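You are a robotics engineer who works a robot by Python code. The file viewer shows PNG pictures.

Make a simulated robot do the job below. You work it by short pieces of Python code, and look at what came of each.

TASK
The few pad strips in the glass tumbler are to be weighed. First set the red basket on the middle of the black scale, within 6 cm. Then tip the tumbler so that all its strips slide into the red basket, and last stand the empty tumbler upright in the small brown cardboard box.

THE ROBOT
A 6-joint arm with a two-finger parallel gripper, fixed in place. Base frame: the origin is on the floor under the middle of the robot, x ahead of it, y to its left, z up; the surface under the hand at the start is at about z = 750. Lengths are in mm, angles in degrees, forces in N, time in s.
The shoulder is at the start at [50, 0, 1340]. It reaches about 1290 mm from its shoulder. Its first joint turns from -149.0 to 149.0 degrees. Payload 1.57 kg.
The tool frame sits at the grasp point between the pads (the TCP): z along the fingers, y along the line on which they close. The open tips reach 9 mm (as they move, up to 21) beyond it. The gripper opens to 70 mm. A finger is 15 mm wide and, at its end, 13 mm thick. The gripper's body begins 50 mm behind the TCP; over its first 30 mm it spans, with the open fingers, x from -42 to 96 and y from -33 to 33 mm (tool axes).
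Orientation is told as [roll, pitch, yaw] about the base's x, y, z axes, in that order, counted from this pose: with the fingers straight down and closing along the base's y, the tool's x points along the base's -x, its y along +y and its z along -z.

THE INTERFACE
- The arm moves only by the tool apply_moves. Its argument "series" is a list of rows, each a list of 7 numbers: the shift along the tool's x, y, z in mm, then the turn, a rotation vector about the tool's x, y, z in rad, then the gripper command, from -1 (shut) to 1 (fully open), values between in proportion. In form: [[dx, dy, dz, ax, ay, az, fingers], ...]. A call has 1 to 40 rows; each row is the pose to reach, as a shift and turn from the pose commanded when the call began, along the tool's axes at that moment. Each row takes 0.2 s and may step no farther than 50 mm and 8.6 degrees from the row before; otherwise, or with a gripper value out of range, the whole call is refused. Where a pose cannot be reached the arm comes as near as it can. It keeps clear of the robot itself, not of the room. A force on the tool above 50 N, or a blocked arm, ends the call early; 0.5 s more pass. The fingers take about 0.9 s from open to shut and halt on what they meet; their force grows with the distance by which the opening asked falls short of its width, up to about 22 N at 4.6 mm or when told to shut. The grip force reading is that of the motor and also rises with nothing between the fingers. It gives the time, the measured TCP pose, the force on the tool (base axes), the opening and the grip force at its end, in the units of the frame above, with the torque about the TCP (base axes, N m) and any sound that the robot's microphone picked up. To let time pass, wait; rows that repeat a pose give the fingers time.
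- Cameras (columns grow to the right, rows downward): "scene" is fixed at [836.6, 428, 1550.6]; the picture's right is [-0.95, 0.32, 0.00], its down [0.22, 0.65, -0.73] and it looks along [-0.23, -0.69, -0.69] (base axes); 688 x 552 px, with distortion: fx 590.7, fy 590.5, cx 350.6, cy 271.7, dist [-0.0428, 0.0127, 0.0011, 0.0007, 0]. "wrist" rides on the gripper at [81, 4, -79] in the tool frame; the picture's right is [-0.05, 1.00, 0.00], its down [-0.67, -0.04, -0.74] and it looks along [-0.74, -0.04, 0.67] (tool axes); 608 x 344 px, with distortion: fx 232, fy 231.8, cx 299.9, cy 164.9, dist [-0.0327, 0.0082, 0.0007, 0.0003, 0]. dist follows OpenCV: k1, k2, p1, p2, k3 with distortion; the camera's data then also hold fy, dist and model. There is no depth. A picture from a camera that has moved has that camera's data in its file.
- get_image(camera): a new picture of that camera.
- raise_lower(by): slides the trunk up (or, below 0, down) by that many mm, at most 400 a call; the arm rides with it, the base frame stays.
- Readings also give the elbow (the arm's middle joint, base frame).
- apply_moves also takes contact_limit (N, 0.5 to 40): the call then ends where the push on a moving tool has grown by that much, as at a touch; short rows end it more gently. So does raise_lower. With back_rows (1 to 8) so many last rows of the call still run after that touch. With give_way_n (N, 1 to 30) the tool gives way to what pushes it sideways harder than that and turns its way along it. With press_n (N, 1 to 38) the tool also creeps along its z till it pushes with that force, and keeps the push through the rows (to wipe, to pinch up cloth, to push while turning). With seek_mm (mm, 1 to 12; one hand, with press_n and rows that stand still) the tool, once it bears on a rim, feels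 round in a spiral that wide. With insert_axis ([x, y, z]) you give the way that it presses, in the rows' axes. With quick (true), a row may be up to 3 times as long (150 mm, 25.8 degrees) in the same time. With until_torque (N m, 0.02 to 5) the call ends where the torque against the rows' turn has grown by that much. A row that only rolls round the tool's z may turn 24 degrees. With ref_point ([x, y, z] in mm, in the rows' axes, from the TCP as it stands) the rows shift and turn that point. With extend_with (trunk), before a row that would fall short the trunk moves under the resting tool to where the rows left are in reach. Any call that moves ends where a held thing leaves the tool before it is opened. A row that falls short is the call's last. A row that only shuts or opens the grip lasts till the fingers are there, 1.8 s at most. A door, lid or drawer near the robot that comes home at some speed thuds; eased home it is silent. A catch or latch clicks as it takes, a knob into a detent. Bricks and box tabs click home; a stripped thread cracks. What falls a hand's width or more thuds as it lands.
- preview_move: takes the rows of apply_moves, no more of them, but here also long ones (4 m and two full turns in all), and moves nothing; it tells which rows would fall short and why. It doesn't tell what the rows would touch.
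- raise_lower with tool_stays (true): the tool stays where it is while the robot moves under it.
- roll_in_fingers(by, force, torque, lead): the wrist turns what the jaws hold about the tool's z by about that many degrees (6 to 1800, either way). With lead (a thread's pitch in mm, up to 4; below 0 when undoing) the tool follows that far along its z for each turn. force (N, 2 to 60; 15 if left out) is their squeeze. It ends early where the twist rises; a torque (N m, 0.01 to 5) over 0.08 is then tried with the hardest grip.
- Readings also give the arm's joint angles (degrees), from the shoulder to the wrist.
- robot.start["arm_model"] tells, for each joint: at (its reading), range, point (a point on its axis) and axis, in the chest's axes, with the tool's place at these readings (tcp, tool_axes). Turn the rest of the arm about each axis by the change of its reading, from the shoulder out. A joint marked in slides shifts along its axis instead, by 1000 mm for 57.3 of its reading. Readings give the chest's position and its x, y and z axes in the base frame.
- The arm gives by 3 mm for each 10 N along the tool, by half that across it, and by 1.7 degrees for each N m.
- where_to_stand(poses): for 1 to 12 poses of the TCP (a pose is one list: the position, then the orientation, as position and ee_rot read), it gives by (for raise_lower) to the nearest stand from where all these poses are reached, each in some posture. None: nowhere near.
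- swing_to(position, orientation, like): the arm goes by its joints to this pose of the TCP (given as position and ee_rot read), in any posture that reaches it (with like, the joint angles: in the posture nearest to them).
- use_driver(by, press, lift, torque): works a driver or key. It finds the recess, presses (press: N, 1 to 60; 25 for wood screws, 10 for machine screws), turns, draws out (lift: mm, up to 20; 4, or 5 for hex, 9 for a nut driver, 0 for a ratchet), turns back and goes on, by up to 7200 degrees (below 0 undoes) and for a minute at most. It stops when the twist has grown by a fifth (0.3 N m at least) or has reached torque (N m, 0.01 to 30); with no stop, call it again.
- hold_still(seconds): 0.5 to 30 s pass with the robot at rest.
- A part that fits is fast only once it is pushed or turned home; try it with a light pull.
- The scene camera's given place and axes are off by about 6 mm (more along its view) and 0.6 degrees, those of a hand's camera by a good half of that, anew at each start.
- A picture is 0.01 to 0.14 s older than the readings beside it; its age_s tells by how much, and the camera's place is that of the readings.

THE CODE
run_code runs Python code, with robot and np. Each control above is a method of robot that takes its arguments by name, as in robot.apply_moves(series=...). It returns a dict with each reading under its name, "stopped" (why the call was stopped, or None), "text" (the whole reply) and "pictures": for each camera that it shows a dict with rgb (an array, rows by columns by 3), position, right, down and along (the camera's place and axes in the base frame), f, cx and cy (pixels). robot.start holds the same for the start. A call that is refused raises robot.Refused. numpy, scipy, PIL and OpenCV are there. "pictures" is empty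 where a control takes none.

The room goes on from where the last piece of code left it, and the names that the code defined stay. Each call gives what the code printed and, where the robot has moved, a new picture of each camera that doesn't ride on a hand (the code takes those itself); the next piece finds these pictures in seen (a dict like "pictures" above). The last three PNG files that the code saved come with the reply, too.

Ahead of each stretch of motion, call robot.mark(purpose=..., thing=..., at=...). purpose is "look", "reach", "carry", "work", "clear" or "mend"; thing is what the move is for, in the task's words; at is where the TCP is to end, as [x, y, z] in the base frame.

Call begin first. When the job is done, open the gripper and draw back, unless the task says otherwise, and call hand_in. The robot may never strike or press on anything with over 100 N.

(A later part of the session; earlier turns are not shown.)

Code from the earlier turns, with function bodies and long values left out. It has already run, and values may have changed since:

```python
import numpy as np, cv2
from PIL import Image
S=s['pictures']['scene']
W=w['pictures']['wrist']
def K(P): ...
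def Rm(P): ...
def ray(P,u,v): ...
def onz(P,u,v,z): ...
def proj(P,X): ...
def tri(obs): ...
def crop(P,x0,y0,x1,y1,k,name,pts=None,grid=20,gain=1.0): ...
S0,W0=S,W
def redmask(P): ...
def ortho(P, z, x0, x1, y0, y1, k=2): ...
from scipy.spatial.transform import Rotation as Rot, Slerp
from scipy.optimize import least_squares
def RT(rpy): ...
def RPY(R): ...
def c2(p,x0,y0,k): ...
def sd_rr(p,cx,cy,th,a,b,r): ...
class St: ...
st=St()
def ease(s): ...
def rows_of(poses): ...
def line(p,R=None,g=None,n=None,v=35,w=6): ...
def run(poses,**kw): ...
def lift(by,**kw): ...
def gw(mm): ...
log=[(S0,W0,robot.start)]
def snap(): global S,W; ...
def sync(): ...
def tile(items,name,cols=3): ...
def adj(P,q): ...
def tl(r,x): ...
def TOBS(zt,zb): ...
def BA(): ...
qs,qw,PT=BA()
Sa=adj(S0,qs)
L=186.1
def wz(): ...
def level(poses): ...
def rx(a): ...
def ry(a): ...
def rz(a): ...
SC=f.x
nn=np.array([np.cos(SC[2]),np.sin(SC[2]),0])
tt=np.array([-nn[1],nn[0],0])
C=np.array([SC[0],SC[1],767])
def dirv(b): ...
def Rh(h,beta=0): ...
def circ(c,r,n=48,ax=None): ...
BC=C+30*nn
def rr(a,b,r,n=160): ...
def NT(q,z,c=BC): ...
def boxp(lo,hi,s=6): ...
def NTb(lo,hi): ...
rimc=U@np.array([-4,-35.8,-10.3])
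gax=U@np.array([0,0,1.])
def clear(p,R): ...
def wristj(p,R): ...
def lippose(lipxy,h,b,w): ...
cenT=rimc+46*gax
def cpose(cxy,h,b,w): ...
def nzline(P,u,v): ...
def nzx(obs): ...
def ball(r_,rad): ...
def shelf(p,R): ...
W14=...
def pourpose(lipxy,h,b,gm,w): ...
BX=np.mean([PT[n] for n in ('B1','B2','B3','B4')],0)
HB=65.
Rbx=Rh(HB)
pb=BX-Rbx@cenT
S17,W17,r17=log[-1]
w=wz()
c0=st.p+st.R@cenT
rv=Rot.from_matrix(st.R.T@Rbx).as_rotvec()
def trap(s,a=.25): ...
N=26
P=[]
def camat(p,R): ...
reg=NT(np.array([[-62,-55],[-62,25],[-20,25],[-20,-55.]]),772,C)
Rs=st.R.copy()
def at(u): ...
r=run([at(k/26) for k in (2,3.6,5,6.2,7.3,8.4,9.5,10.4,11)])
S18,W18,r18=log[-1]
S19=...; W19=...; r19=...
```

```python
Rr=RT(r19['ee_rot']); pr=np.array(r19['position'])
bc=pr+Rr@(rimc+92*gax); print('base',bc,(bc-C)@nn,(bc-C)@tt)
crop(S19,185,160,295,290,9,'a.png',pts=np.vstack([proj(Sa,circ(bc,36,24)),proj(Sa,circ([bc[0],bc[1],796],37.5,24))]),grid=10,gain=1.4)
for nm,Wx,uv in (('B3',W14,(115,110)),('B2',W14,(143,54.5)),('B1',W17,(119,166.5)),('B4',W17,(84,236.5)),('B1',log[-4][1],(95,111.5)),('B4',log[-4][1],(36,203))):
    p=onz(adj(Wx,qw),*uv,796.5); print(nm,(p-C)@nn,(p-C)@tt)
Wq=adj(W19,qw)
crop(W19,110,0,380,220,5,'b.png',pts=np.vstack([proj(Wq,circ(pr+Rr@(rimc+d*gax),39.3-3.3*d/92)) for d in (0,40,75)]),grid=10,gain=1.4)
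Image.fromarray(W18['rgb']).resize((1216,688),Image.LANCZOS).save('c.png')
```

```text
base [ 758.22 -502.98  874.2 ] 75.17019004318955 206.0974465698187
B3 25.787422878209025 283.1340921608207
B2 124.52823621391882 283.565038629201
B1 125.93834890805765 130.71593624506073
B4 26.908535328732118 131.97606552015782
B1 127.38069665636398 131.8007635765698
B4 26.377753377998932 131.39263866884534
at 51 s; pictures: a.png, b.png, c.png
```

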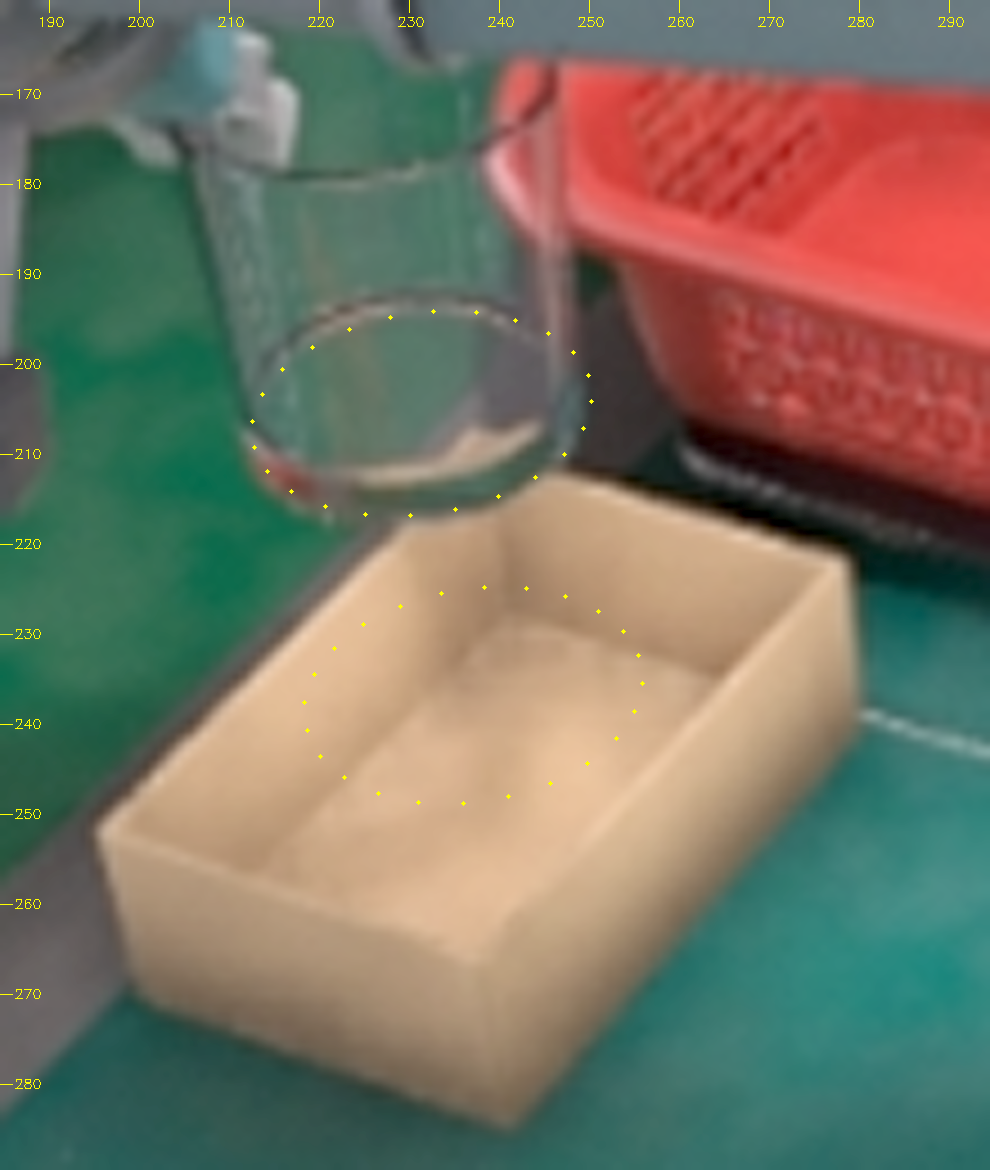

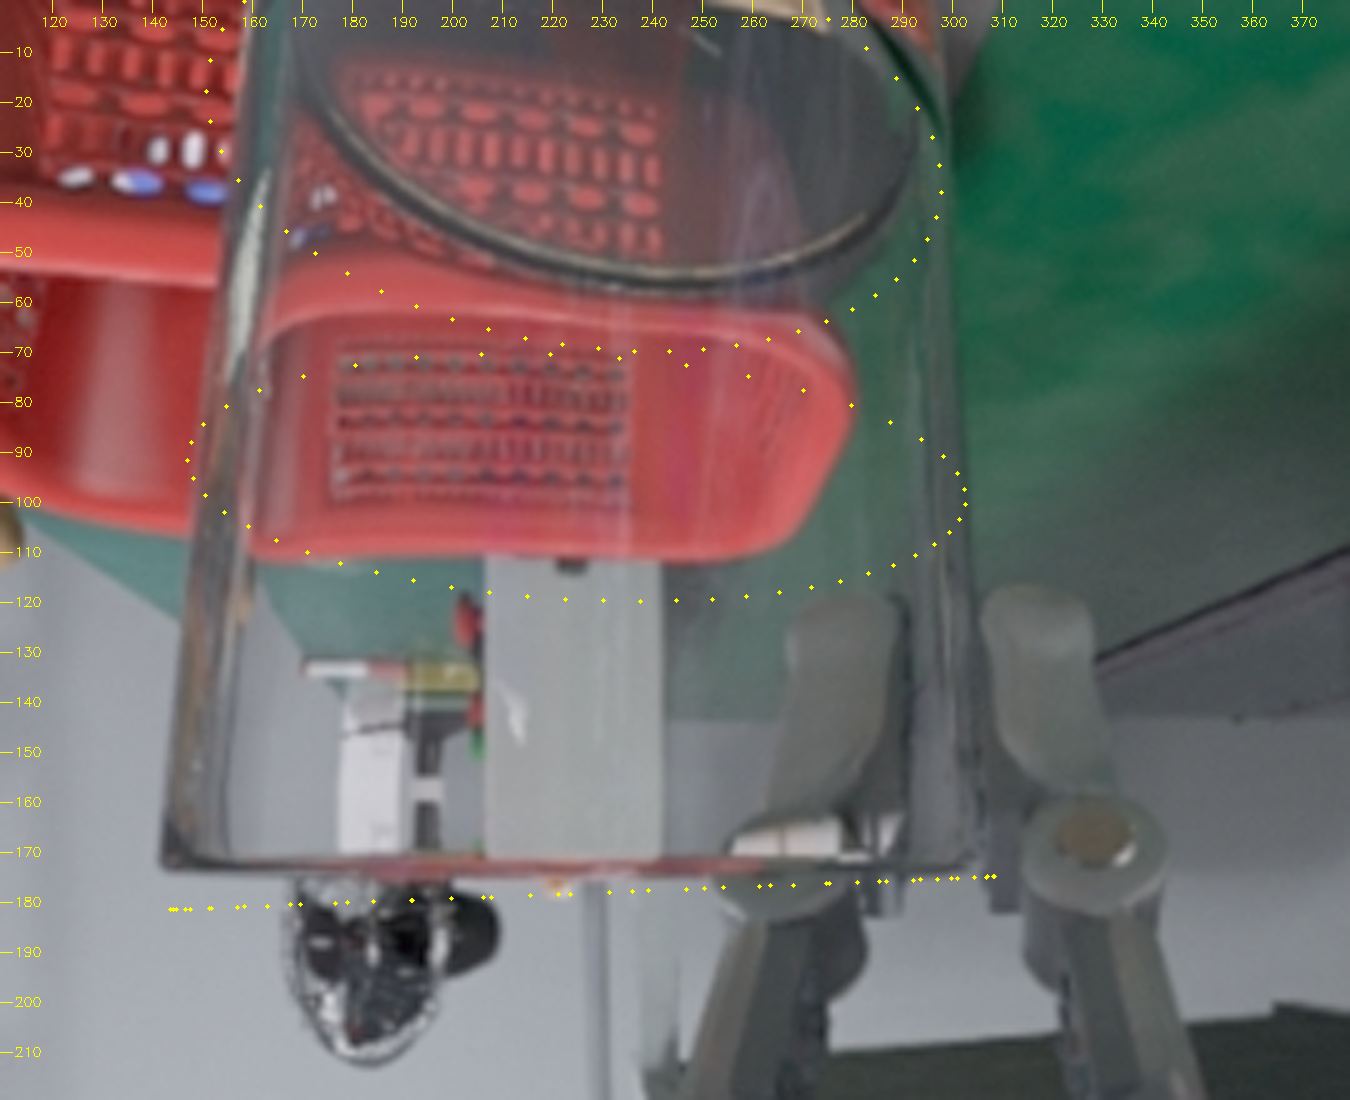

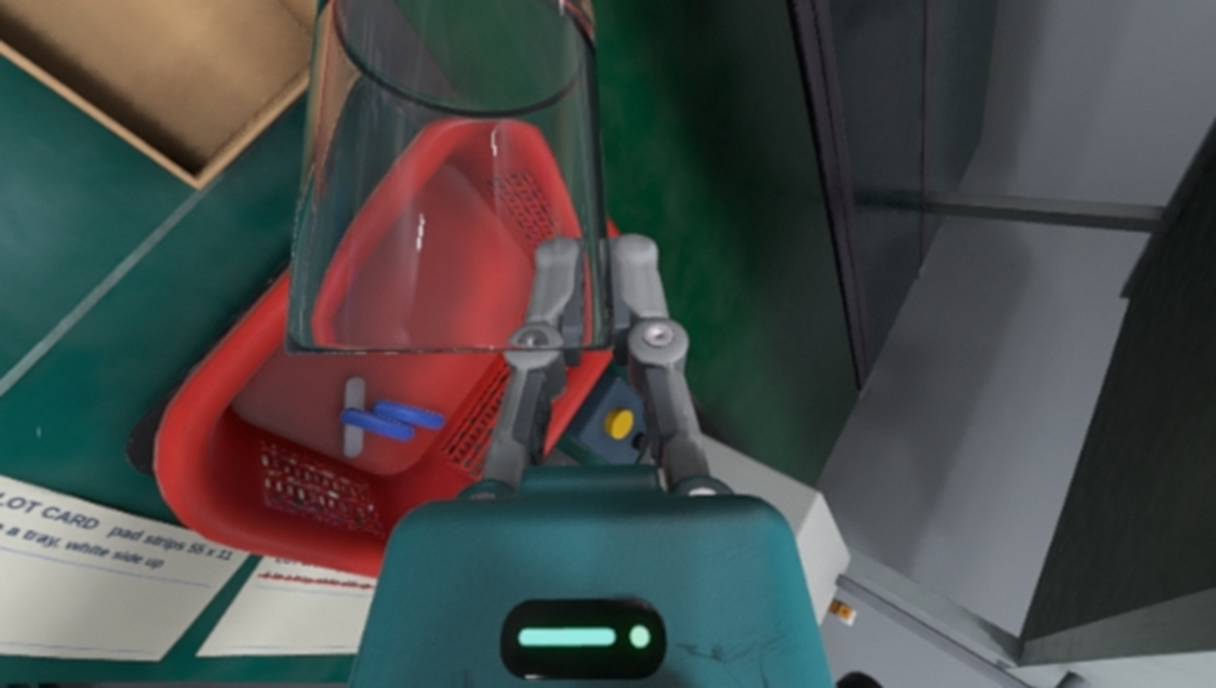

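```python
r=lift(846-st.p[2])
if not r['stopped'] and r['ft_force'][2]<0.5: lift(-16,contact_limit=4)
snap(); crop(S,170,160,300,295,8,'a.png',grid=10)
```

```text
clock: 52.3
position: [791.2, -513.5, 846.8]
ee_rot: [-0.2, -40.0, -114.8]
ft_force: [0.3, -0.1, -2.9]
ft_torque: [-0.04, -0.06, -0.04]
gripper_width: 6.0
grip_force: 22.2
joint angles: [27.1, 0.0, 11.7, 11.8, -39.9, -88.7, 88.2]
elbow: [756.2, -360.4, 986.2]
trunk travel left (down, up): [-483.0, 487.0]
chest position: [0.6, 0.3, 988.4]
chest axes: [[1.0, 0.0, -0.0004], [0.0, 1.0, 0.0001], [0.0004, -0.0001, 1.0]]
clock: 53.7
position: [790.0, -514.5, 837.7]
ee_rot: [-0.2, -39.9, -114.8]
ft_force: [0.2, 0.9, -3.0]
ft_torque: [-0.03, -0.1, 0.0]
gripper_width: 6.0
grip_force: 22.3
joint angles: [27.2, 0.0, 11.7, 11.8, -39.9, -88.7, 88.2]
elbow: [752.8, -359.1, 980.9]
trunk travel left (down, up): [-475.0, 495.0]
chest position: [0.4, 0.7, 980.1]
chest axes: [[1.0, 0.0, -0.0004], [0.0, 1.0, 0.0002], [0.0004, -0.0002, 1.0]]
stopped: the force on the tool changed by as much as was asked; the commanded pose is now the measured one
at 54 s; pictures: scene, w.png, a.png
```

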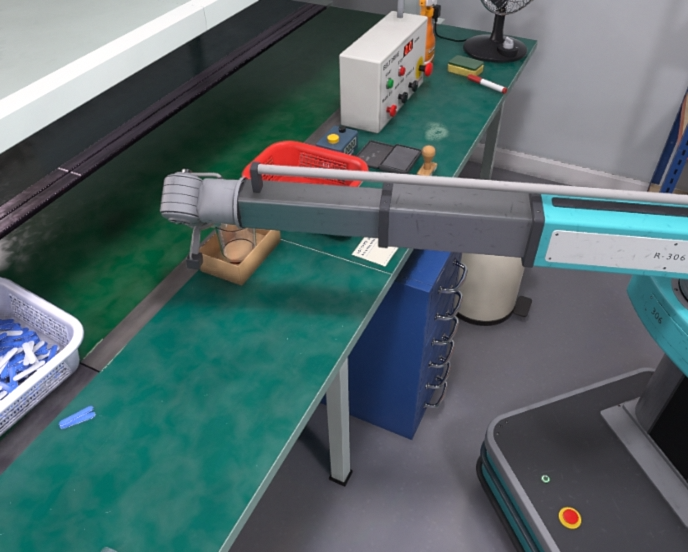

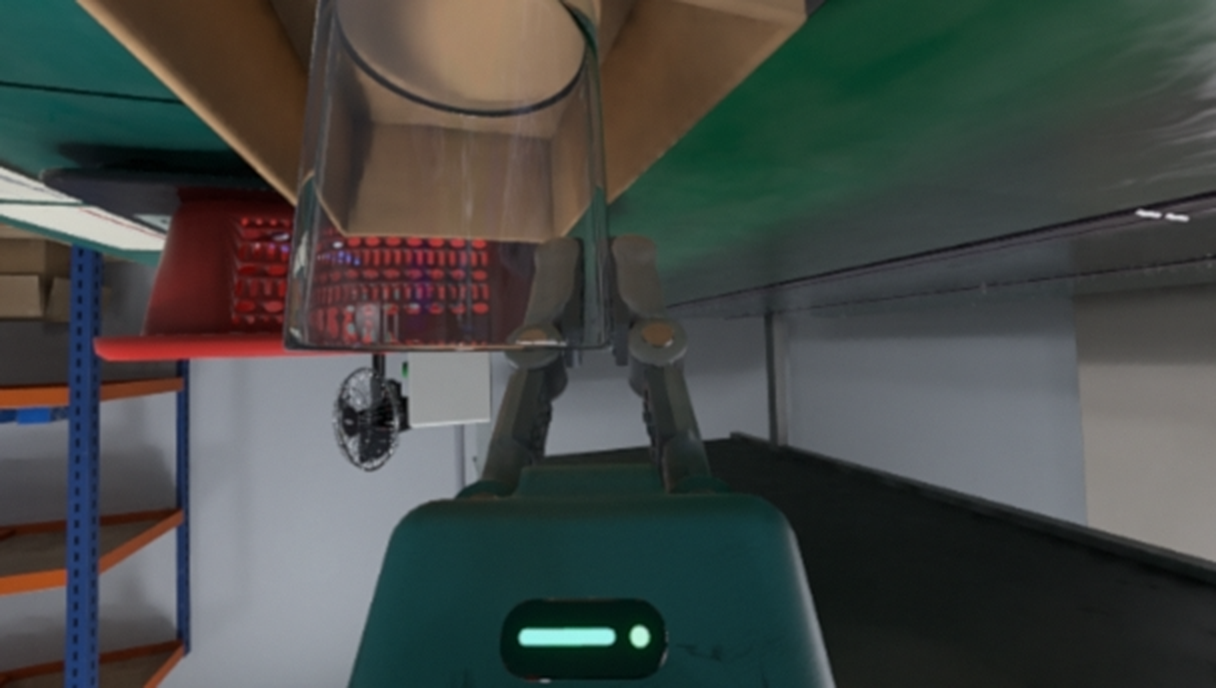

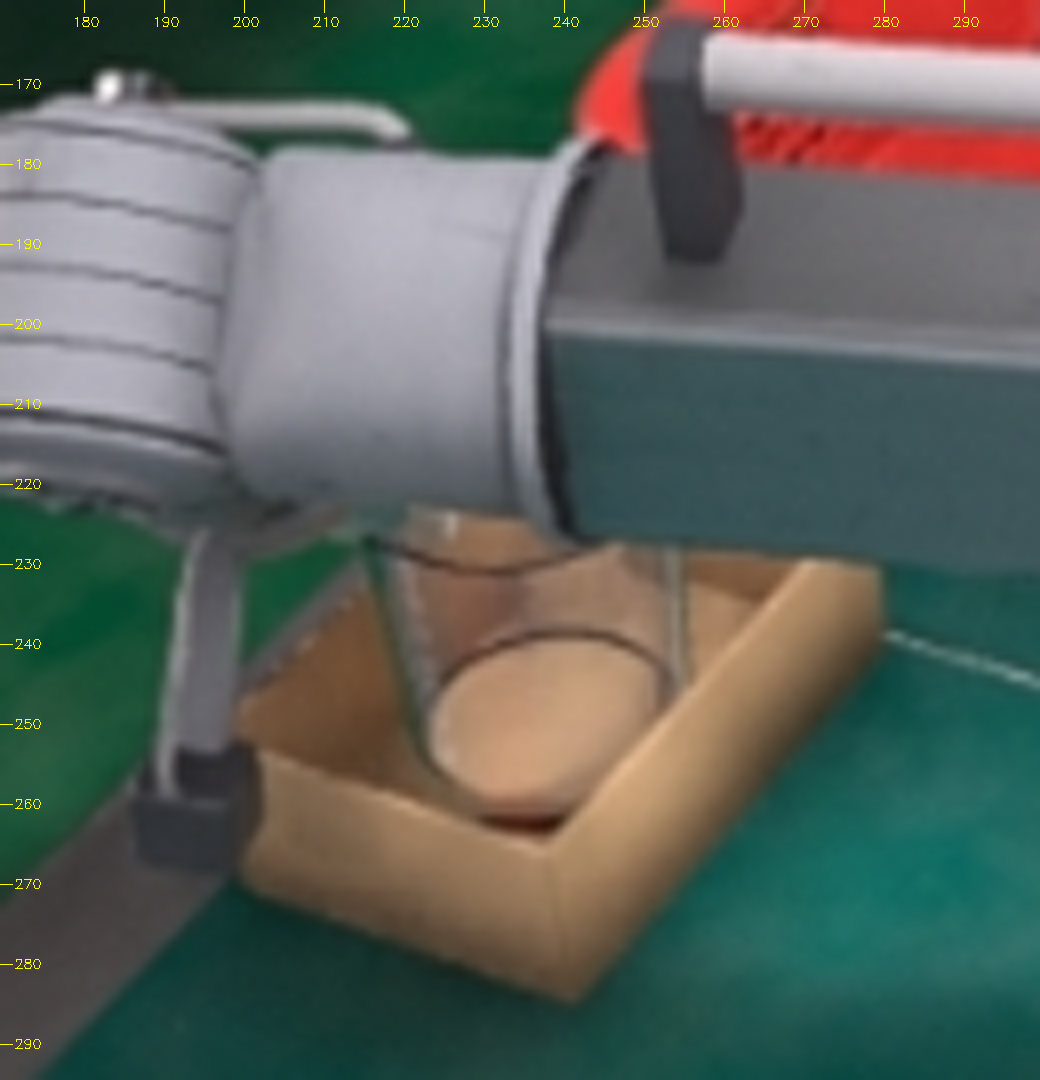

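```python
sync(); r=lift(-3)
end=st.p+110*dirv(125)+[0,0,110]
robot.mark(purpose='clear',thing='empty tumbler',at=list(map(float,end)))
run([(st.p,st.R,gw(34))]); snap(); Image.fromarray(W['rgb']).resize((1216,688),Image.LANCZOS).save('a.png')
lift(110); snap()
P=level(line(end,None,1.0)); print(robot.preview_move(series=rows_of(P))['text'],[shelf(p,R) for p,R,g in P])
```

```text
clock: 54.3
position: [791.3, -515.4, 836.0]
ee_rot: [-0.9, -39.7, -114.4]
ft_force: [2.2, -2.8, 7.2]
ft_torque: [0.26, 0.1, -0.03]
gripper_width: 6.0
grip_force: 22.0
joint angles: [27.2, 0.0, 11.8, 11.9, -39.8, -89.2, 87.8]
elbow: [756.5, -362.5, 978.5]
trunk travel left (down, up): [-472.0, 498.0]
chest position: [-0.3, 0.1, 978.7]
chest axes: [[1.0, 0.0, 0.0003], [0.0, 1.0, -0.0002], [-0.0003, 0.0002, 1.0]]
clock: 55.5
position: [791.6, -515.5, 835.9]
ee_rot: [-1.1, -39.4, -114.1]
ft_force: [-0.1, 0.7, 0.6]
mean force: [0.0, -0.24, 1.05]
ft_torque: [0.0, 0.03, 0.01]
gripper_width: 33.9
grip_force: 0.0
joint angles: [27.2, 0.0, 11.8, 11.9, -39.5, -89.2, 87.6]
elbow: [753.8, -361.8, 977.5]
joints allow a turn about the tool's z of: [80.0, -260.0]
trunk travel left (down, up): [-474.0, 496.0]
chest position: [0.4, 0.1, 979.5]
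chest axes: [[1.0, 0.0, -0.0001], [0.0, 1.0, 0.0], [0.0001, 0.0, 1.0]]
clock: 57.3
position: [791.0, -515.3, 944.5]
ee_rot: [-1.3, -39.7, -114.1]
ft_force: [-0.5, 0.3, 0.5]
ft_torque: [0.0, 0.01, -0.02]
gripper_width: 33.9
grip_force: 0.1
joint angles: [27.2, 0.0, 11.8, 11.9, -39.7, -89.2, 87.6]
elbow: [756.5, -362.0, 1087.1]
trunk travel left (down, up): [-584.0, 386.0]
chest position: [0.1, -0.6, 1087.7]
chest axes: [[1.0, 0.0, -0.0002], [0.0, 1.0, 0.0], [0.0002, 0.0, 1.0]]
every row is in reach [70, 88, 113, 136, 146]
at 57 s; pictures: scene, a.png, w.png
```

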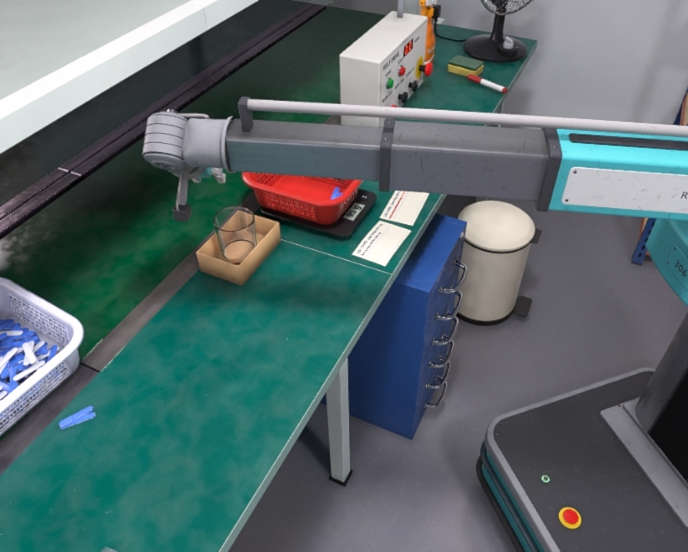

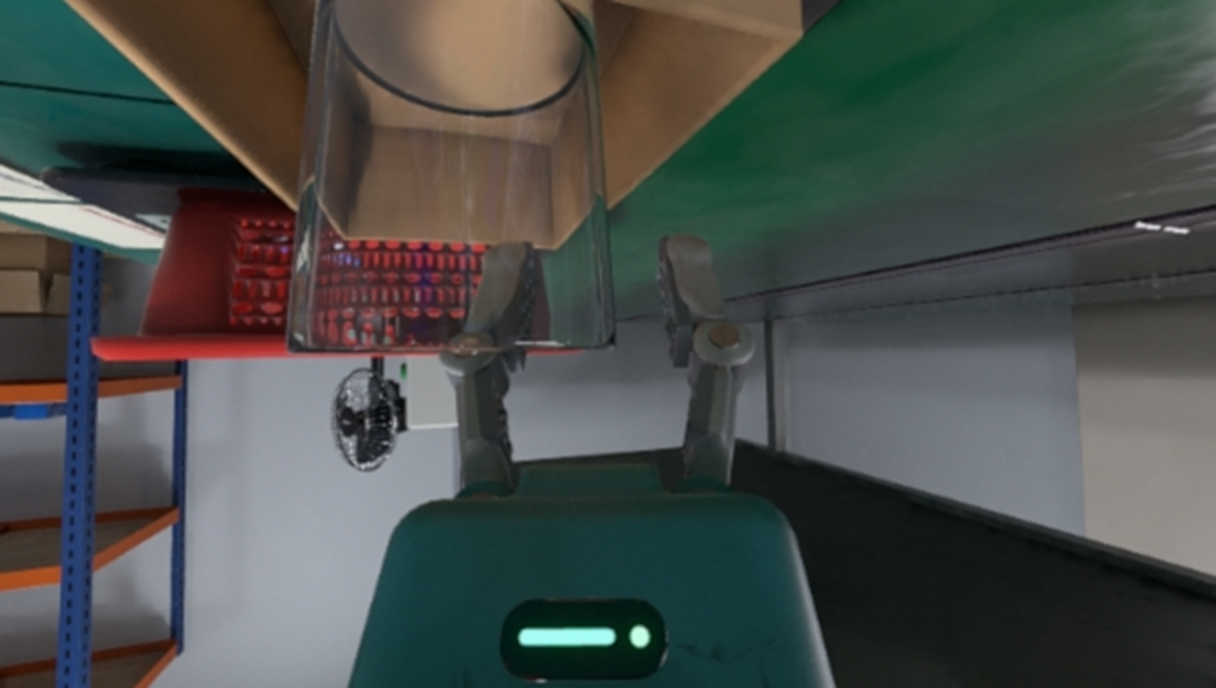

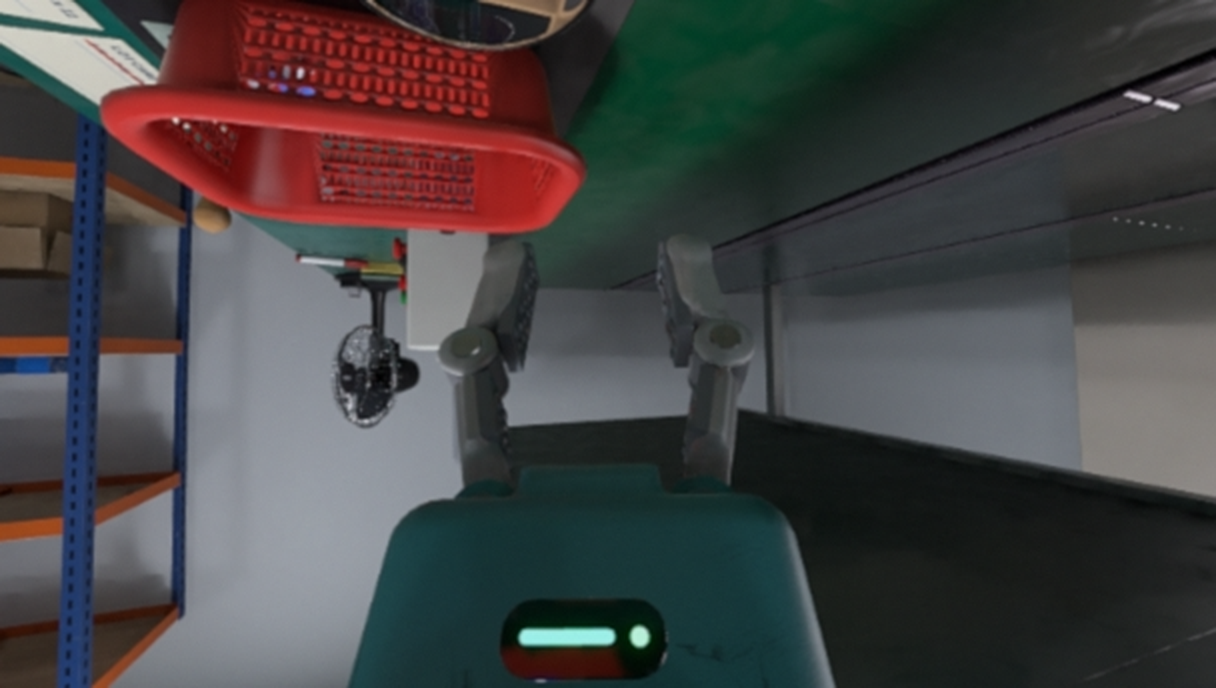

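```python
run(P); snap()
cb=redmask(S17); pts=np.array([onz(Sa,u,v,842) for u,v in cb if v<172]); 
f=least_squares(lambda q:sd_rr(pts,*q,124.5,95.5,55),[BC[0],BC[1],SC[2]],loss='soft_l1'); print('basket off the middle',np.linalg.norm(f.x[:2]-C[:2]),np.std(f.fun))
crop(S,170,140,440,300,5,'a.png')
d=np.abs(S17['rgb'].astype(int)-S0['rgb'].astype(int)).max(2); d2=np.abs(S['rgb'].astype(int)-S0['rgb'].astype(int)).max(2)
Image.fromarray(np.clip(np.hstack([d,d2])*3,0,255).astype(np.uint8)).save('b.png')
```

```text
clock: 58.9
position: [729.3, -423.8, 944.9]
ee_rot: [-1.1, -39.8, -113.9]
ft_force: [0.0, -0.4, 0.2]
ft_torque: [-0.02, -0.01, 0.01]
gripper_width: 69.9
grip_force: 0.0
joint angles: [23.4, 0.0, 9.1, 9.1, -39.9, -91.6, 90.5]
elbow: [688.2, -276.4, 1089.0]
joints allow a turn about the tool's z of: [80.0, -260.0]
trunk travel left (down, up): [-584.0, 386.0]
chest position: [0.0, -0.6, 1087.7]
chest axes: [[1.0, 0.0, -0.0001], [0.0, 1.0, 0.0], [0.0001, 0.0, 1.0]]
basket off the middle 30.18225848766884 1.1241061878061294
at 59 s; pictures: scene, w.png, a.png, b.png
```

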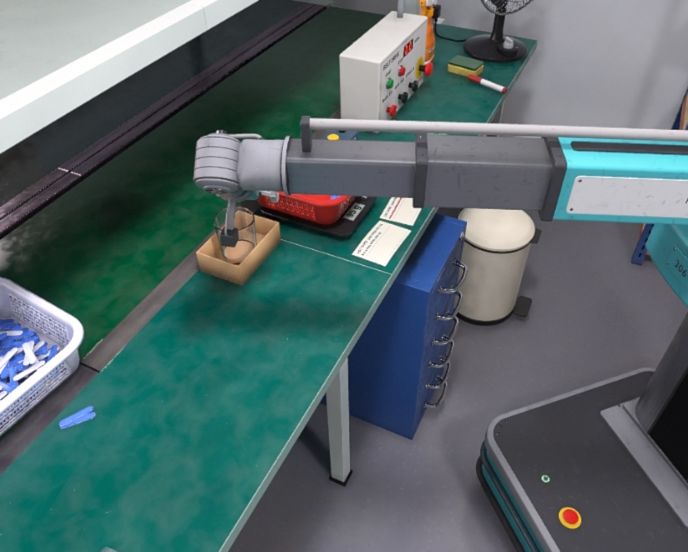

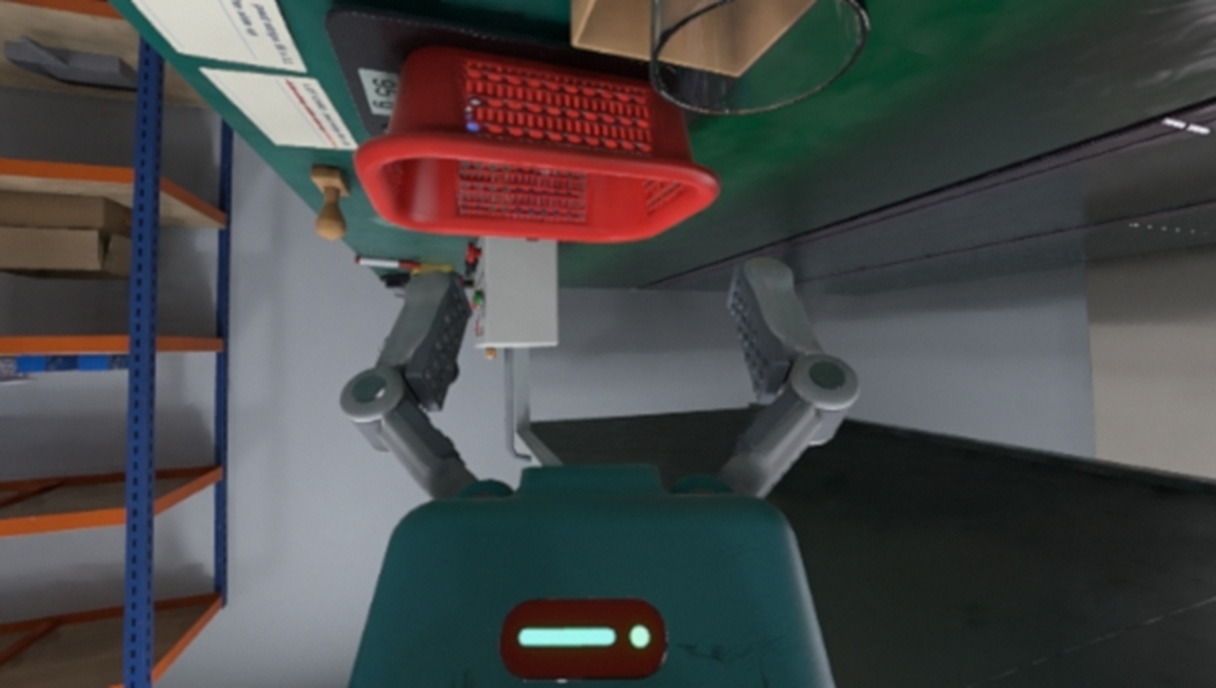

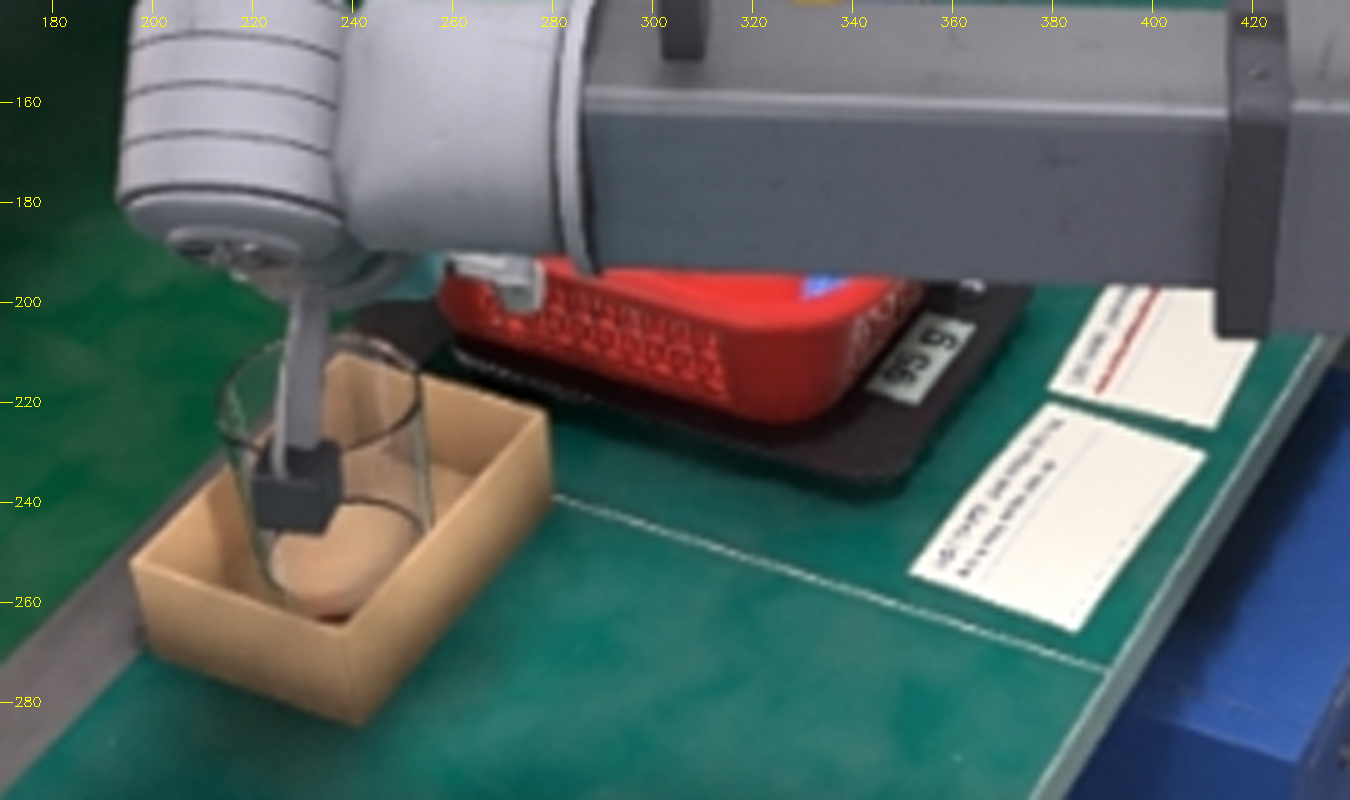

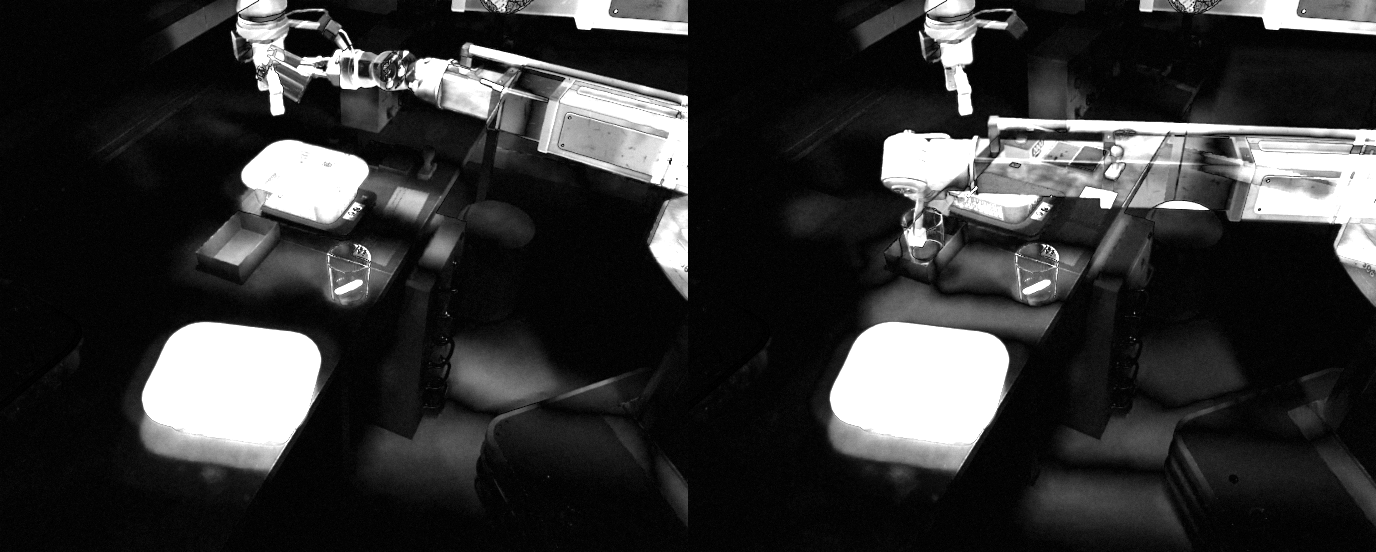

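Request:
hand_in()

```text
Handed in.
```

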